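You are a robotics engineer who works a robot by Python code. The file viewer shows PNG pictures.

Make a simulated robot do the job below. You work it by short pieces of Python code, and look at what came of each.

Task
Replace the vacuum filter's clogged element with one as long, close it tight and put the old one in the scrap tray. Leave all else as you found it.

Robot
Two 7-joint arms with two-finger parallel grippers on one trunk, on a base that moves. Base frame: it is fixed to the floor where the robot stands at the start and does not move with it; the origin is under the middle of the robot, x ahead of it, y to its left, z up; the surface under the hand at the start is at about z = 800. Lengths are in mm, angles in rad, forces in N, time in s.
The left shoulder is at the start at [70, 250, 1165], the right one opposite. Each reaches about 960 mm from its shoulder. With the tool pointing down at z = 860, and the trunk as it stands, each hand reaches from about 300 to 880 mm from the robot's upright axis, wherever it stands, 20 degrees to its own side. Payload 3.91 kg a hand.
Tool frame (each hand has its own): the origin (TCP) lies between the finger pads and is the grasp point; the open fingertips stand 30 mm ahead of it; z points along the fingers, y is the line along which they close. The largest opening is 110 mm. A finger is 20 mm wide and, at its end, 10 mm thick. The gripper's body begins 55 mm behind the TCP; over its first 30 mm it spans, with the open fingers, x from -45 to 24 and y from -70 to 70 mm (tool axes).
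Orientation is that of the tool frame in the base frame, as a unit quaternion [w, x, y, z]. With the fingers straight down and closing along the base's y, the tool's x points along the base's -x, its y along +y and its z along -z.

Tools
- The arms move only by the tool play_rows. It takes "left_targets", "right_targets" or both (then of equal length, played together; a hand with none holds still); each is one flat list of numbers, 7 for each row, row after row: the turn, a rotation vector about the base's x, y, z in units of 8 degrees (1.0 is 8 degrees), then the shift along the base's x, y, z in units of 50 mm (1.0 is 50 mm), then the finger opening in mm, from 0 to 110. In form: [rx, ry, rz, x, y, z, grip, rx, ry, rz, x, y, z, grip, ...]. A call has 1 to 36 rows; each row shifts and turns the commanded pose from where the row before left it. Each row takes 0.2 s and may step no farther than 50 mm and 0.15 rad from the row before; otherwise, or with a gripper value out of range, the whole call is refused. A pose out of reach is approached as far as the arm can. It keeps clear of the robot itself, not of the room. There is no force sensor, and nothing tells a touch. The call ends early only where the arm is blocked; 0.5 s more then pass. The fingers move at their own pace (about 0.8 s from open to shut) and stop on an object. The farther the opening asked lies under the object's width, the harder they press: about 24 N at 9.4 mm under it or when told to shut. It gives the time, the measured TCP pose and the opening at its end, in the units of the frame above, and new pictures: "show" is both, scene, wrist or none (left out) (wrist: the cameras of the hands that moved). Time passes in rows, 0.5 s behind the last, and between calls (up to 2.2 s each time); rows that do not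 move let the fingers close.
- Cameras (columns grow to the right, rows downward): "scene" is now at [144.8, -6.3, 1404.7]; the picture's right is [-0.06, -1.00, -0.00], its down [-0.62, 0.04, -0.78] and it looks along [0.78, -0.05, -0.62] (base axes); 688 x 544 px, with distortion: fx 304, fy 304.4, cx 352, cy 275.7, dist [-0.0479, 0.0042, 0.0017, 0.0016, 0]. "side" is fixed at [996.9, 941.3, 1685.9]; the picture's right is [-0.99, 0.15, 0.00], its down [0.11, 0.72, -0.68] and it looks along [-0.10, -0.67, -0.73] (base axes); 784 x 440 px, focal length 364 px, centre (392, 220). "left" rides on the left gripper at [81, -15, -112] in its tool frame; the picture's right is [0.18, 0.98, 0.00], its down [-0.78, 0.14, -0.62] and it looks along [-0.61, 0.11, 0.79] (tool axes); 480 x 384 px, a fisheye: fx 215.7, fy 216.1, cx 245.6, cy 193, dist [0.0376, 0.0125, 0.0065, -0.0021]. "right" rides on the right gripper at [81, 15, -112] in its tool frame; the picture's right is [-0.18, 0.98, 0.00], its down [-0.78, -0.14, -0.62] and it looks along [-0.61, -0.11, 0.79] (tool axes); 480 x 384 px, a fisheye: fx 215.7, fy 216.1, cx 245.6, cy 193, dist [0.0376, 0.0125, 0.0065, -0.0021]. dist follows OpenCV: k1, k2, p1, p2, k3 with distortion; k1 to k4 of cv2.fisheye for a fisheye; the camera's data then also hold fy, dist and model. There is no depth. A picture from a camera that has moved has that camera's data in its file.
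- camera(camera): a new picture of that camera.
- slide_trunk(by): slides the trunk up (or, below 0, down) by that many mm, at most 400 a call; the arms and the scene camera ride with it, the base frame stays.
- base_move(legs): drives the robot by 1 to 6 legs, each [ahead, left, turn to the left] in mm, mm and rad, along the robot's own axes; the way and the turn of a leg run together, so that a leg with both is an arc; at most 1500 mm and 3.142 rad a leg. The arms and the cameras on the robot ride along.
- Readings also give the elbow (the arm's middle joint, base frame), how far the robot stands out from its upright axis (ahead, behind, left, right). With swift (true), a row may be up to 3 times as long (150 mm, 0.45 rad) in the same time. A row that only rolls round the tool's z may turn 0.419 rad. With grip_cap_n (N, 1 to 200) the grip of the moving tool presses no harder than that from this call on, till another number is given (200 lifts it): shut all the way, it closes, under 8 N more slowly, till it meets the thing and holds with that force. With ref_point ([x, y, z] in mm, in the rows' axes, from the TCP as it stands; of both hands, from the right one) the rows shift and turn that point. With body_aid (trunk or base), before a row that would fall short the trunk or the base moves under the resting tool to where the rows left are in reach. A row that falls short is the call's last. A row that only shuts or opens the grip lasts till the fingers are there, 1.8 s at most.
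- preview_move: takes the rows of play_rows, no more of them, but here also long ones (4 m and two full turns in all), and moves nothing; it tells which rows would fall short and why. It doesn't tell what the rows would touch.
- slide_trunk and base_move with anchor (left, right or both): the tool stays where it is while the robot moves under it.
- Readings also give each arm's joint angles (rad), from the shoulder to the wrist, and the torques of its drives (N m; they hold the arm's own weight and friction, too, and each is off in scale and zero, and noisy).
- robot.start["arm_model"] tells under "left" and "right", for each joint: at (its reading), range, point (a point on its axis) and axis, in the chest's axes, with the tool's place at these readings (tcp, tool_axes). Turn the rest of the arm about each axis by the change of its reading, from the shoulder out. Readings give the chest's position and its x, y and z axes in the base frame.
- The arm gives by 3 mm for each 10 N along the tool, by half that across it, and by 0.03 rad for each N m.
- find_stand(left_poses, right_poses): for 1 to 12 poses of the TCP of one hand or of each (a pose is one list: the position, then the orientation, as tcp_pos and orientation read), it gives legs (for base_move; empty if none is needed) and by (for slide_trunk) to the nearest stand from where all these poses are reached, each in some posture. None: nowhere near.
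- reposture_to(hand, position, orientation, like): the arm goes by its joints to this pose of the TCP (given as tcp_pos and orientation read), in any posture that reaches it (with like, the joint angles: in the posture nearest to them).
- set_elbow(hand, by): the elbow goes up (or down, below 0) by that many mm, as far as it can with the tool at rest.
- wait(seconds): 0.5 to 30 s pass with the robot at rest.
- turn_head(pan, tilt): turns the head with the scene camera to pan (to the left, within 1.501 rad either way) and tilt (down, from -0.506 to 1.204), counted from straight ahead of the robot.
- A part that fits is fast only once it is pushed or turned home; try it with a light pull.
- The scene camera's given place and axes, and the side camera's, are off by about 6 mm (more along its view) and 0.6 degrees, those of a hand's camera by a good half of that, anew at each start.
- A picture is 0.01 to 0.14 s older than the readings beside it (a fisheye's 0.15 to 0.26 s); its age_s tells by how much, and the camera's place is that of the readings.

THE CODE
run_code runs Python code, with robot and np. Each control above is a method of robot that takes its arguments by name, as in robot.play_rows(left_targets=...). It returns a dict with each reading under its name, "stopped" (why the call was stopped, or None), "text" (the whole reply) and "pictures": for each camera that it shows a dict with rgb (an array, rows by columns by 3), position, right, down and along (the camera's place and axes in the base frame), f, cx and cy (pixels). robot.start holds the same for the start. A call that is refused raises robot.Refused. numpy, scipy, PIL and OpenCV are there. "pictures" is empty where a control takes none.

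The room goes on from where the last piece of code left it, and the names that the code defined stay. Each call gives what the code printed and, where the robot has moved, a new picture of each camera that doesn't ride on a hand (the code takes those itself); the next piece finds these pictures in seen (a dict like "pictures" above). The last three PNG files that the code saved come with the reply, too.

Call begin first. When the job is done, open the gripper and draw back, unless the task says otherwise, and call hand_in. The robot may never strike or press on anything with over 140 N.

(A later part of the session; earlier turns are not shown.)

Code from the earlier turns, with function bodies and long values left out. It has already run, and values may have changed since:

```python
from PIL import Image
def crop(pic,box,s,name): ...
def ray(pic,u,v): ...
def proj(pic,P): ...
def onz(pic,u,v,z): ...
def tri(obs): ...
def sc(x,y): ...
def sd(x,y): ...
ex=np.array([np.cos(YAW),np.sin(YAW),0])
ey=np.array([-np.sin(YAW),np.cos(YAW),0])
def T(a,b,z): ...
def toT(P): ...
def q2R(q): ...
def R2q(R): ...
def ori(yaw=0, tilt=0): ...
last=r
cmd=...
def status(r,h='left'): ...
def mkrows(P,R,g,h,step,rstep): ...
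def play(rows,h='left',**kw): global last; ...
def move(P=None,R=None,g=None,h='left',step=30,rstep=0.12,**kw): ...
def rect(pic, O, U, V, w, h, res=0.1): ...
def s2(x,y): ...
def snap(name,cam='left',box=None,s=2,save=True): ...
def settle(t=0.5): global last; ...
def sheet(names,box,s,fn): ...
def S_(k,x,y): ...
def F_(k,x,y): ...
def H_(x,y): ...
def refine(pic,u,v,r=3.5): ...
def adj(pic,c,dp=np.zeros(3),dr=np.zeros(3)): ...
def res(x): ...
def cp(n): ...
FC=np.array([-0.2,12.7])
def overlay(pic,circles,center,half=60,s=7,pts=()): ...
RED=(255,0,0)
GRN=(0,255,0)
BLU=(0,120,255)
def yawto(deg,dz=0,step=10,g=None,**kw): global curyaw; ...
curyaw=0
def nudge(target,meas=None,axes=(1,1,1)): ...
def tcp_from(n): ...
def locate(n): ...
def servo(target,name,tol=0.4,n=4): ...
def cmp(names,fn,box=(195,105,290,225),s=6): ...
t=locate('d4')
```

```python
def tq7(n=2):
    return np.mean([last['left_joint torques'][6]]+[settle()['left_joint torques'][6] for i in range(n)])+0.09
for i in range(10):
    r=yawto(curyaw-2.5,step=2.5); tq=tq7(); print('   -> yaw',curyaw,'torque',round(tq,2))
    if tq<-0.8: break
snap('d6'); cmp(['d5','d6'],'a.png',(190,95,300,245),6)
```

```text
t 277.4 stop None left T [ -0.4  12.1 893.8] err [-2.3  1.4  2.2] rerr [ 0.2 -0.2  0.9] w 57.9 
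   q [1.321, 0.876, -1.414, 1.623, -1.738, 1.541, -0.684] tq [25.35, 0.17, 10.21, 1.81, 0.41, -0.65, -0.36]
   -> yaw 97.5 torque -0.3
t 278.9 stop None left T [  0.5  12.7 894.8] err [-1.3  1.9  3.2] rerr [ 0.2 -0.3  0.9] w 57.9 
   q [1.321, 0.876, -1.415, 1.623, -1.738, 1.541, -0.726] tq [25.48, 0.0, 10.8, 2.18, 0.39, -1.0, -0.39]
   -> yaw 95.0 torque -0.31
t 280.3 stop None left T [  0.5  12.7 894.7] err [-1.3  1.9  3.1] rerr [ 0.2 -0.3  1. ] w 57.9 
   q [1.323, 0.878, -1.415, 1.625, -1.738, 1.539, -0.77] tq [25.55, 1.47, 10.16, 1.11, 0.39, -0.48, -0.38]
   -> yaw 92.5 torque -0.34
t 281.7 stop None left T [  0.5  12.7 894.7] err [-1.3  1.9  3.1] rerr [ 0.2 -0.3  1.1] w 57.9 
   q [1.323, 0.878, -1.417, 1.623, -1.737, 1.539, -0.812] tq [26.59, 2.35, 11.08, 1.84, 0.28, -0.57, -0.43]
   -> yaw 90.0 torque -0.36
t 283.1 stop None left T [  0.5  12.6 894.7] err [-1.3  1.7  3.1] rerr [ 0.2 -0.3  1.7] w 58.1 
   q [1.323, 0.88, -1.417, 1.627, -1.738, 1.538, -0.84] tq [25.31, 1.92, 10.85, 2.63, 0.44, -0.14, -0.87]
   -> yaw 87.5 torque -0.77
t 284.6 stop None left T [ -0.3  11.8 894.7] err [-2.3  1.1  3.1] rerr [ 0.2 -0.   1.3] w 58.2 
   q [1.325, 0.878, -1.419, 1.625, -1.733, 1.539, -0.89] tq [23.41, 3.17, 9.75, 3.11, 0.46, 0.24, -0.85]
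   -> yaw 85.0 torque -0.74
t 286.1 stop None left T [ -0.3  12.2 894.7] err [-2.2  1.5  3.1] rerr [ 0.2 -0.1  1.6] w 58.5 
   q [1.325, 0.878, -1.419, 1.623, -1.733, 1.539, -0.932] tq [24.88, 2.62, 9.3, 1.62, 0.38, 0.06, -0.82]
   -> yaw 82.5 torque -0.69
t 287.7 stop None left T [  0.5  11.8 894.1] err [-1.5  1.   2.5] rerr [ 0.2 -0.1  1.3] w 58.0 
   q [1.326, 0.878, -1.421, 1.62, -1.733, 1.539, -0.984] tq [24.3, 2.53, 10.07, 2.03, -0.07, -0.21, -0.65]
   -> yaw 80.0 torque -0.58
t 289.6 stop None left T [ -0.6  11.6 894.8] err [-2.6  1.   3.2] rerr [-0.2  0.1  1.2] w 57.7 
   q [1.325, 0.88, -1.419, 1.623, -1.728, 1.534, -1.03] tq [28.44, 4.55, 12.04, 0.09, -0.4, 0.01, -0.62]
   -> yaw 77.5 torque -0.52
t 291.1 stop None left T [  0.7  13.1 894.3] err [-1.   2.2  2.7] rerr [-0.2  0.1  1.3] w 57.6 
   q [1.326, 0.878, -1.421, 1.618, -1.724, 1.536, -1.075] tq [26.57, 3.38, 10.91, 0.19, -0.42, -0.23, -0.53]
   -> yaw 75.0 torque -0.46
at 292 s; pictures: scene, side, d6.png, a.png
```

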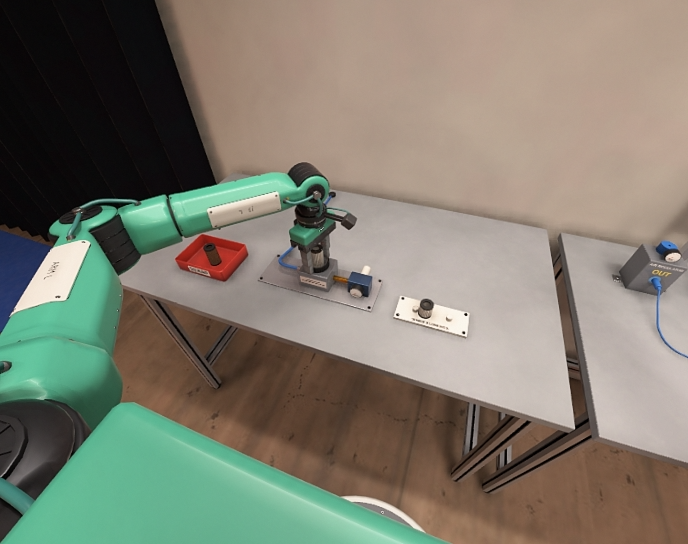

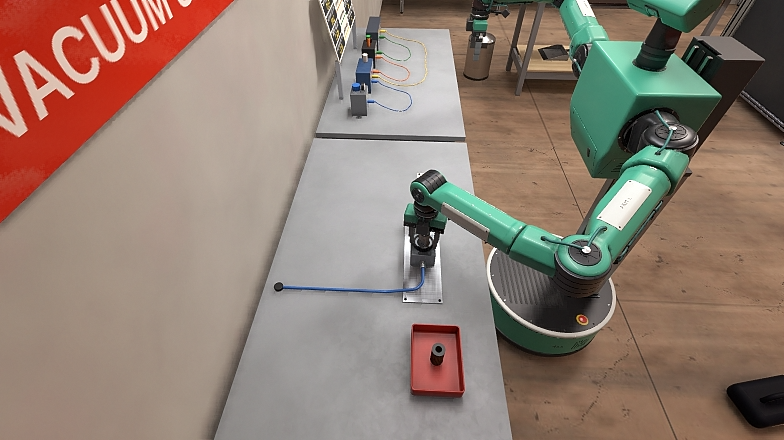

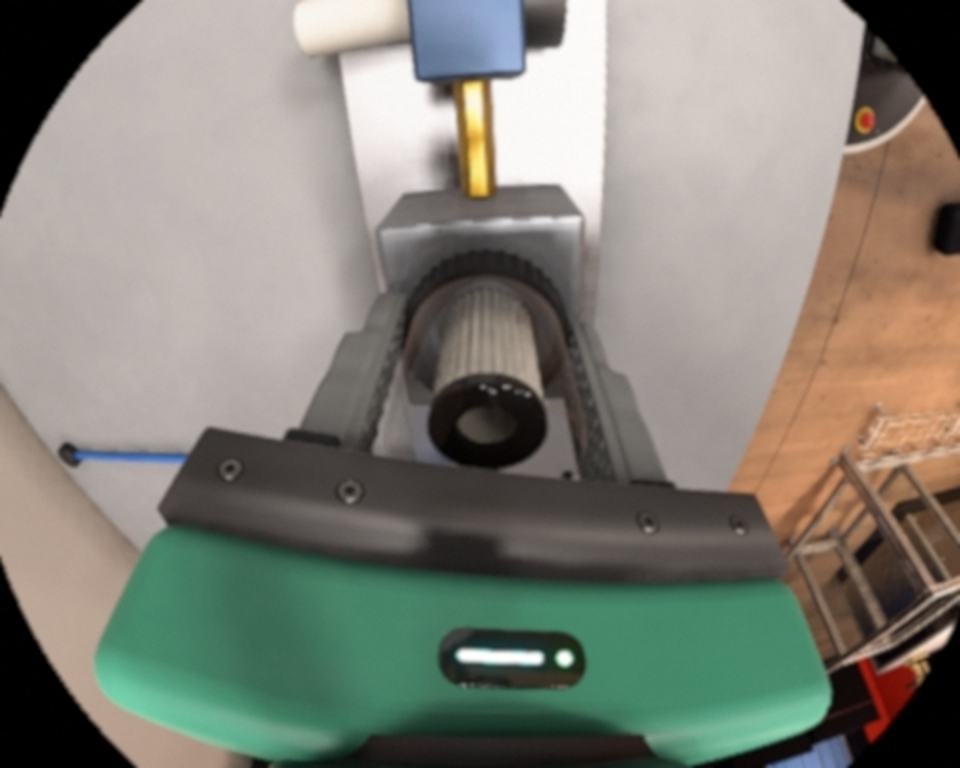

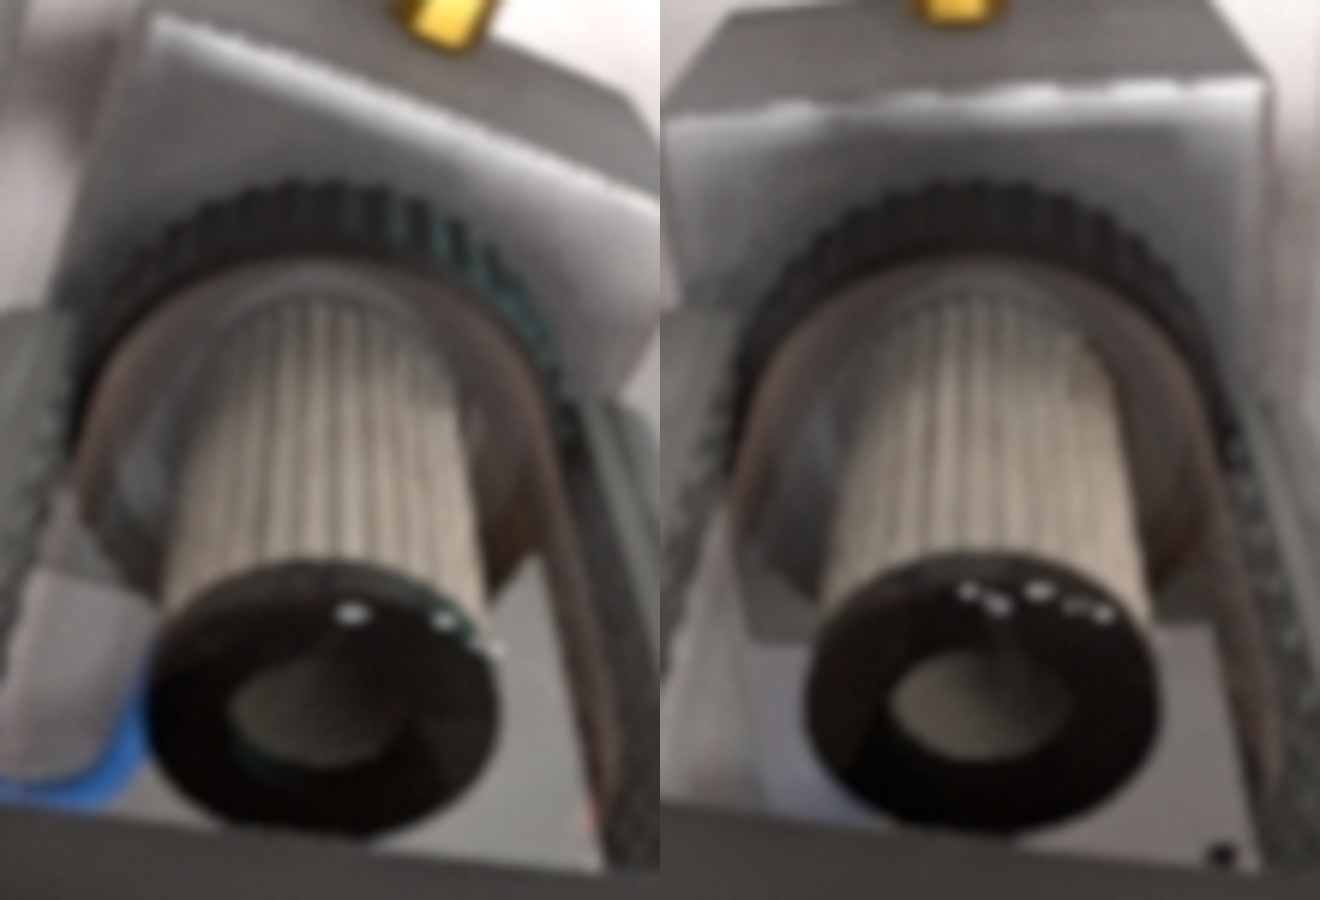

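```python
move(g=80); settle(); yawto(100,step=10); settle()
move(g=0); status(settle())
for i in range(3):
    r=yawto(curyaw-1.5,step=2.5); tq=tq7(1); print('   -> yaw',curyaw,'torque',round(tq,2))
    if tq<-0.62: break
move(g=85); settle()
move(T(1,11,985),step=12)
yawto(0,step=15)
move(T(-80,5,985),ori(0,25),g=110)
move(T(-80,5,945),ori(0,35),step=20); settle(); snap('e0'); locate('e0')
cs=[(*FC,917,15.5,GRN),(*FC,861,28.5,RED),(*FC,876,28.5,RED),(*FC,930,25,BLU)]
Image.fromarray(np.hstack([overlay(cp(n),cs,T(*FC,890),48,8) for n in ('e0','l3')])).save('a.png')
```

```text
t 293.5 stop None left T [  1.1  12.7 894.3] err [-0.7  1.7  2.7] rerr [-0.  -0.2  0.1] w 80.3 
   q [1.326, 0.878, -1.422, 1.621, -1.731, 1.532, -1.091] tq [23.53, 4.42, 9.68, 0.86, -0.04, -0.06, -0.06]
t 294.9 stop None left T [ -0.4  11.4 894.6] err [-2.4  0.7  3. ] rerr [ 0.2 -0.   0. ] w 80.3 
   q [1.337, 0.878, -1.431, 1.623, -1.723, 1.539, -0.653] tq [23.77, 2.98, 10.41, 0.34, 0.0, 0.12, -0.12]
t 296.4 stop None left T [ -0.   10.2 894. ] err [-2.3 -0.5  2.4] rerr [0.1 0.1 0. ] w 56.5 
   q [1.337, 0.876, -1.429, 1.621, -1.724, 1.538, -0.654] tq [23.68, 4.02, 10.51, 0.9, 0.21, 0.08, -0.13]
t 296.9 stop None left T [ -0.   10.2 894. ] err [-2.3 -0.5  2.4] rerr [0.1 0.1 0. ] w 56.5 
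   q [1.337, 0.876, -1.429, 1.621, -1.724, 1.538, -0.654] tq [24.22, 3.76, 9.84, 0.84, 0.12, 0.25, -0.06]
t 297.5 stop None left T [ -0.   10.2 894. ] err [-2.3 -0.5  2.4] rerr [0.1 0.1 1.5] w 56.3 
   q [1.337, 0.876, -1.429, 1.621, -1.724, 1.538, -0.654] tq [24.21, 3.19, 9.63, 0.81, -0.05, 0.51, -0.85]
   -> yaw 98.5 torque -0.76
t 298.5 stop None left T [ -0.6  10.4 894.2] err [-2.8 -0.2  2.6] rerr [ 0.2 -0.   0.1] w 85.4 
   q [1.337, 0.876, -1.431, 1.621, -1.723, 1.539, -0.677] tq [24.87, 3.77, 9.5, 0.21, 0.13, 0.02, -0.13]
t 301.0 stop None left T [ -1.    9.5 988.2] err [-2.3 -1.1  3.2] rerr [ 0.2  0.2 -0.1] w 85.4 
   q [1.457, 0.885, -1.365, 1.648, -1.635, 1.695, -0.668] tq [24.27, 2.77, 10.28, -0.56, 0.13, 0.09, -0.14]
t 302.7 stop None left T [ -1.   12.  986.6] err [-1.8  1.4  1.6] rerr [ 0.2  0.1 -0. ] w 85.4 
   q [1.473, 0.885, -1.389, 1.642, -1.625, 1.682, -2.389] tq [24.38, 1.44, 9.55, -0.2, 0.08, 0.16, -0.04]
t 304.0 stop None left T [-82.9   5.  986.8] err [-2.8  0.6  1.8] rerr [ 0.3 -0.2  0.1] w 110.1 
   q [1.395, 1.154, -1.37, 2.18, -1.988, 1.417, -2.1] tq [16.89, 2.68, 8.9, -0.57, -0.19, -0.21, -0.11]
t 304.9 stop None left T [-82.7   4.7 947.4] err [-2.7  0.2  2.4] rerr [-0.1 -0.2  0.2] w 110.1 
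   q [1.276, 1.194, -1.417, 2.251, -2.288, 1.26, -1.984] tq [16.58, 5.26, 8.35, 0.79, -0.49, -0.25, -0.03]
e0 vision T [-82.1   4.9 948. ] cmd [-80.   5. 945.] e [ 0.9 -0.9  0.8]
at 305 s; pictures: scene, side, e0.png, a.png
```

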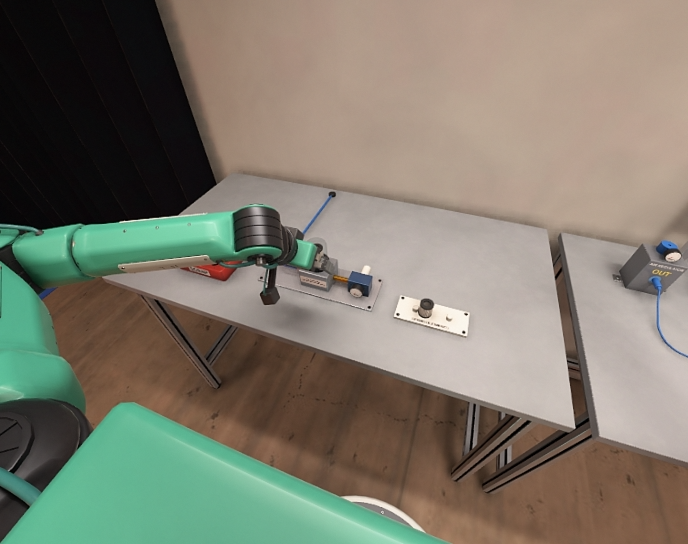

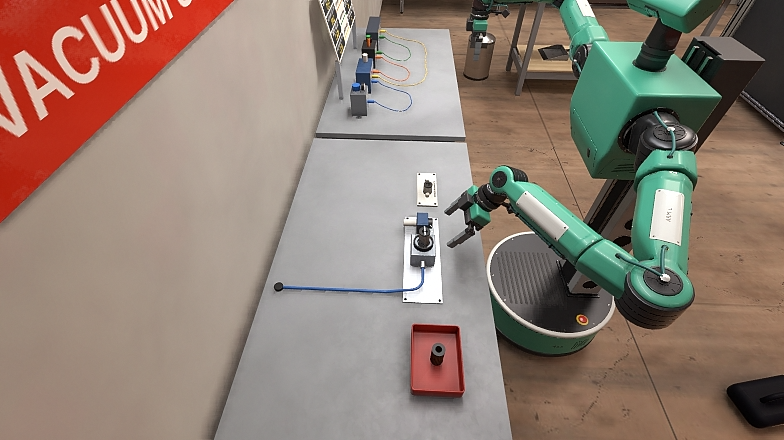

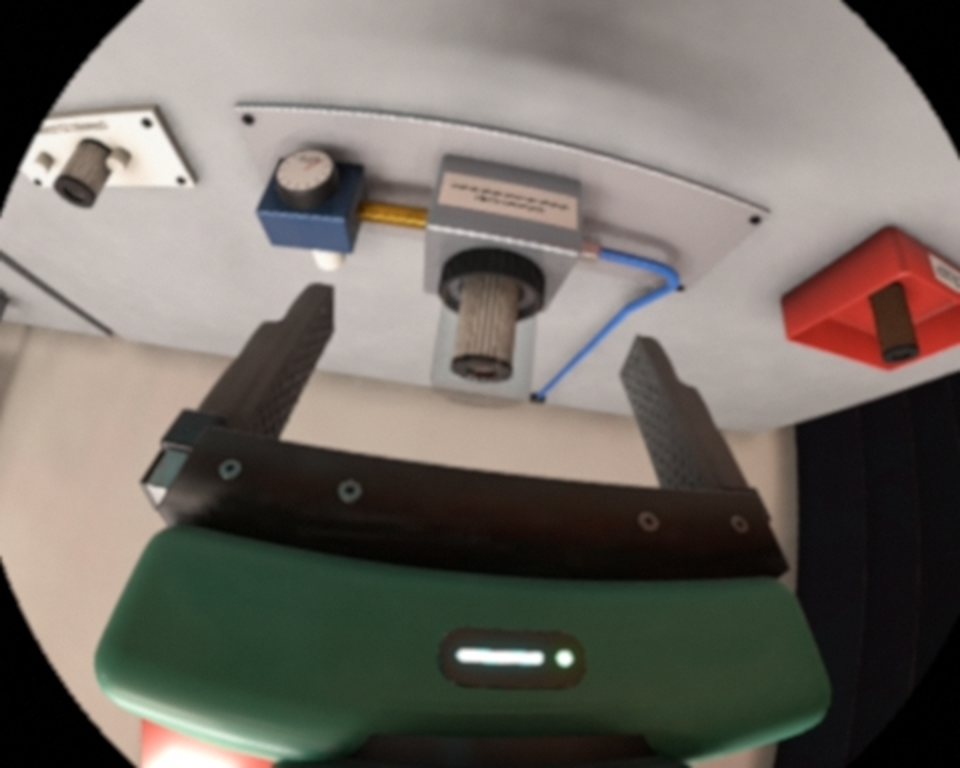

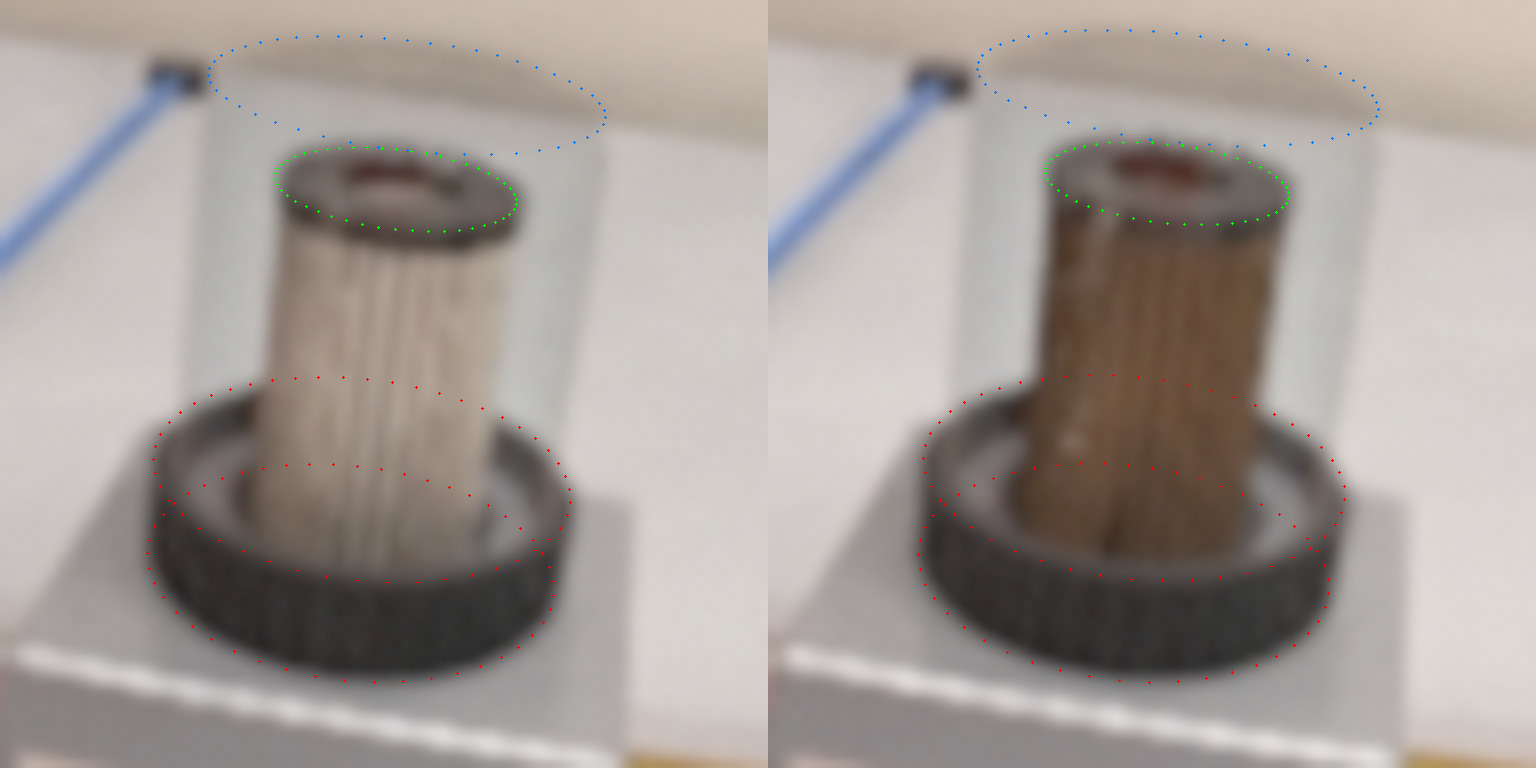

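```python
move(T(-130,20,1060),ori(0,5),g=110); settle(1)
snap('fin','scene',(160,210,490,350),4)
```

```text
t 306.9 stop None left T [-132.7   21.7 1064.2] err [-2.3  2.2  4.2] rerr [ 0.  -0.1  0.2] w 110.1 
   q [1.559, 1.147, -1.292, 2.101, -1.513, 1.751, -2.178] tq [16.92, 0.09, 8.57, -1.95, 0.06, 0.05, -0.14]
at 308 s; pictures: scene, side, fin.png
```

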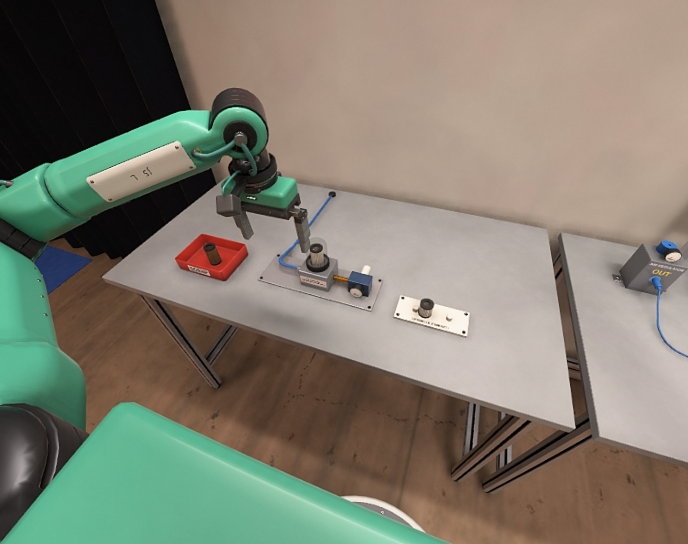

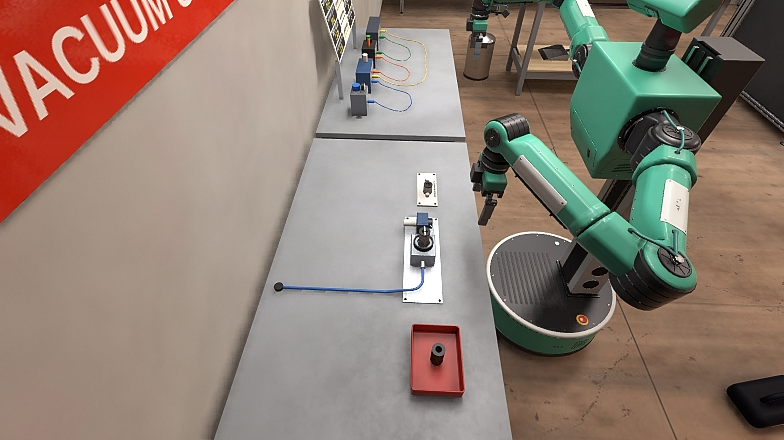

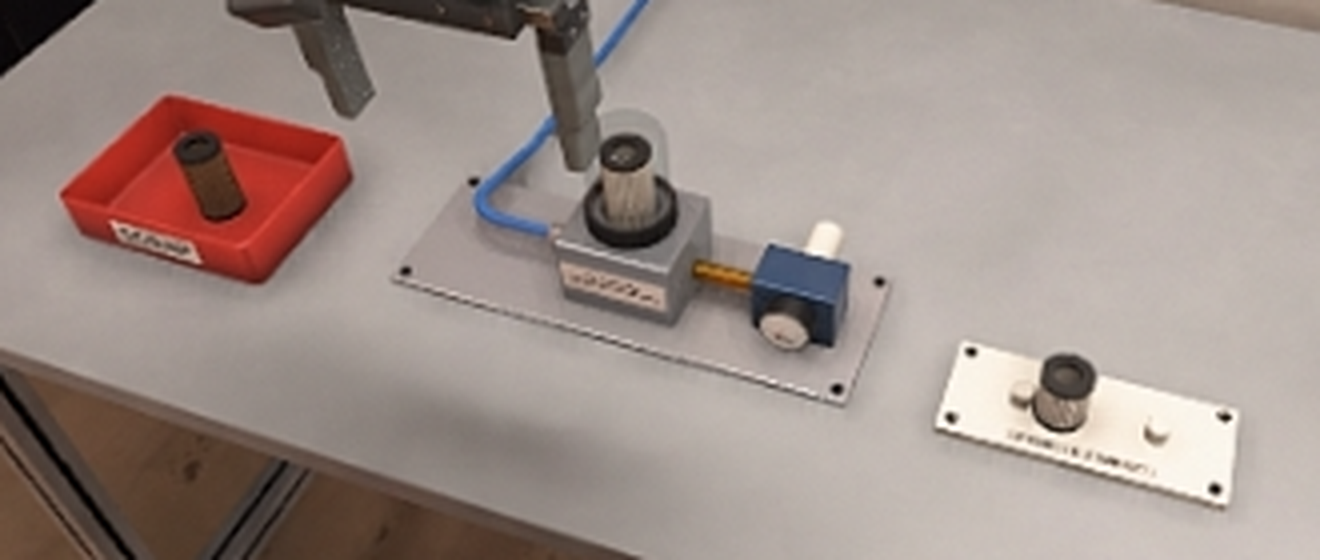

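Request:
hand_in()

```text
Handed in.
```

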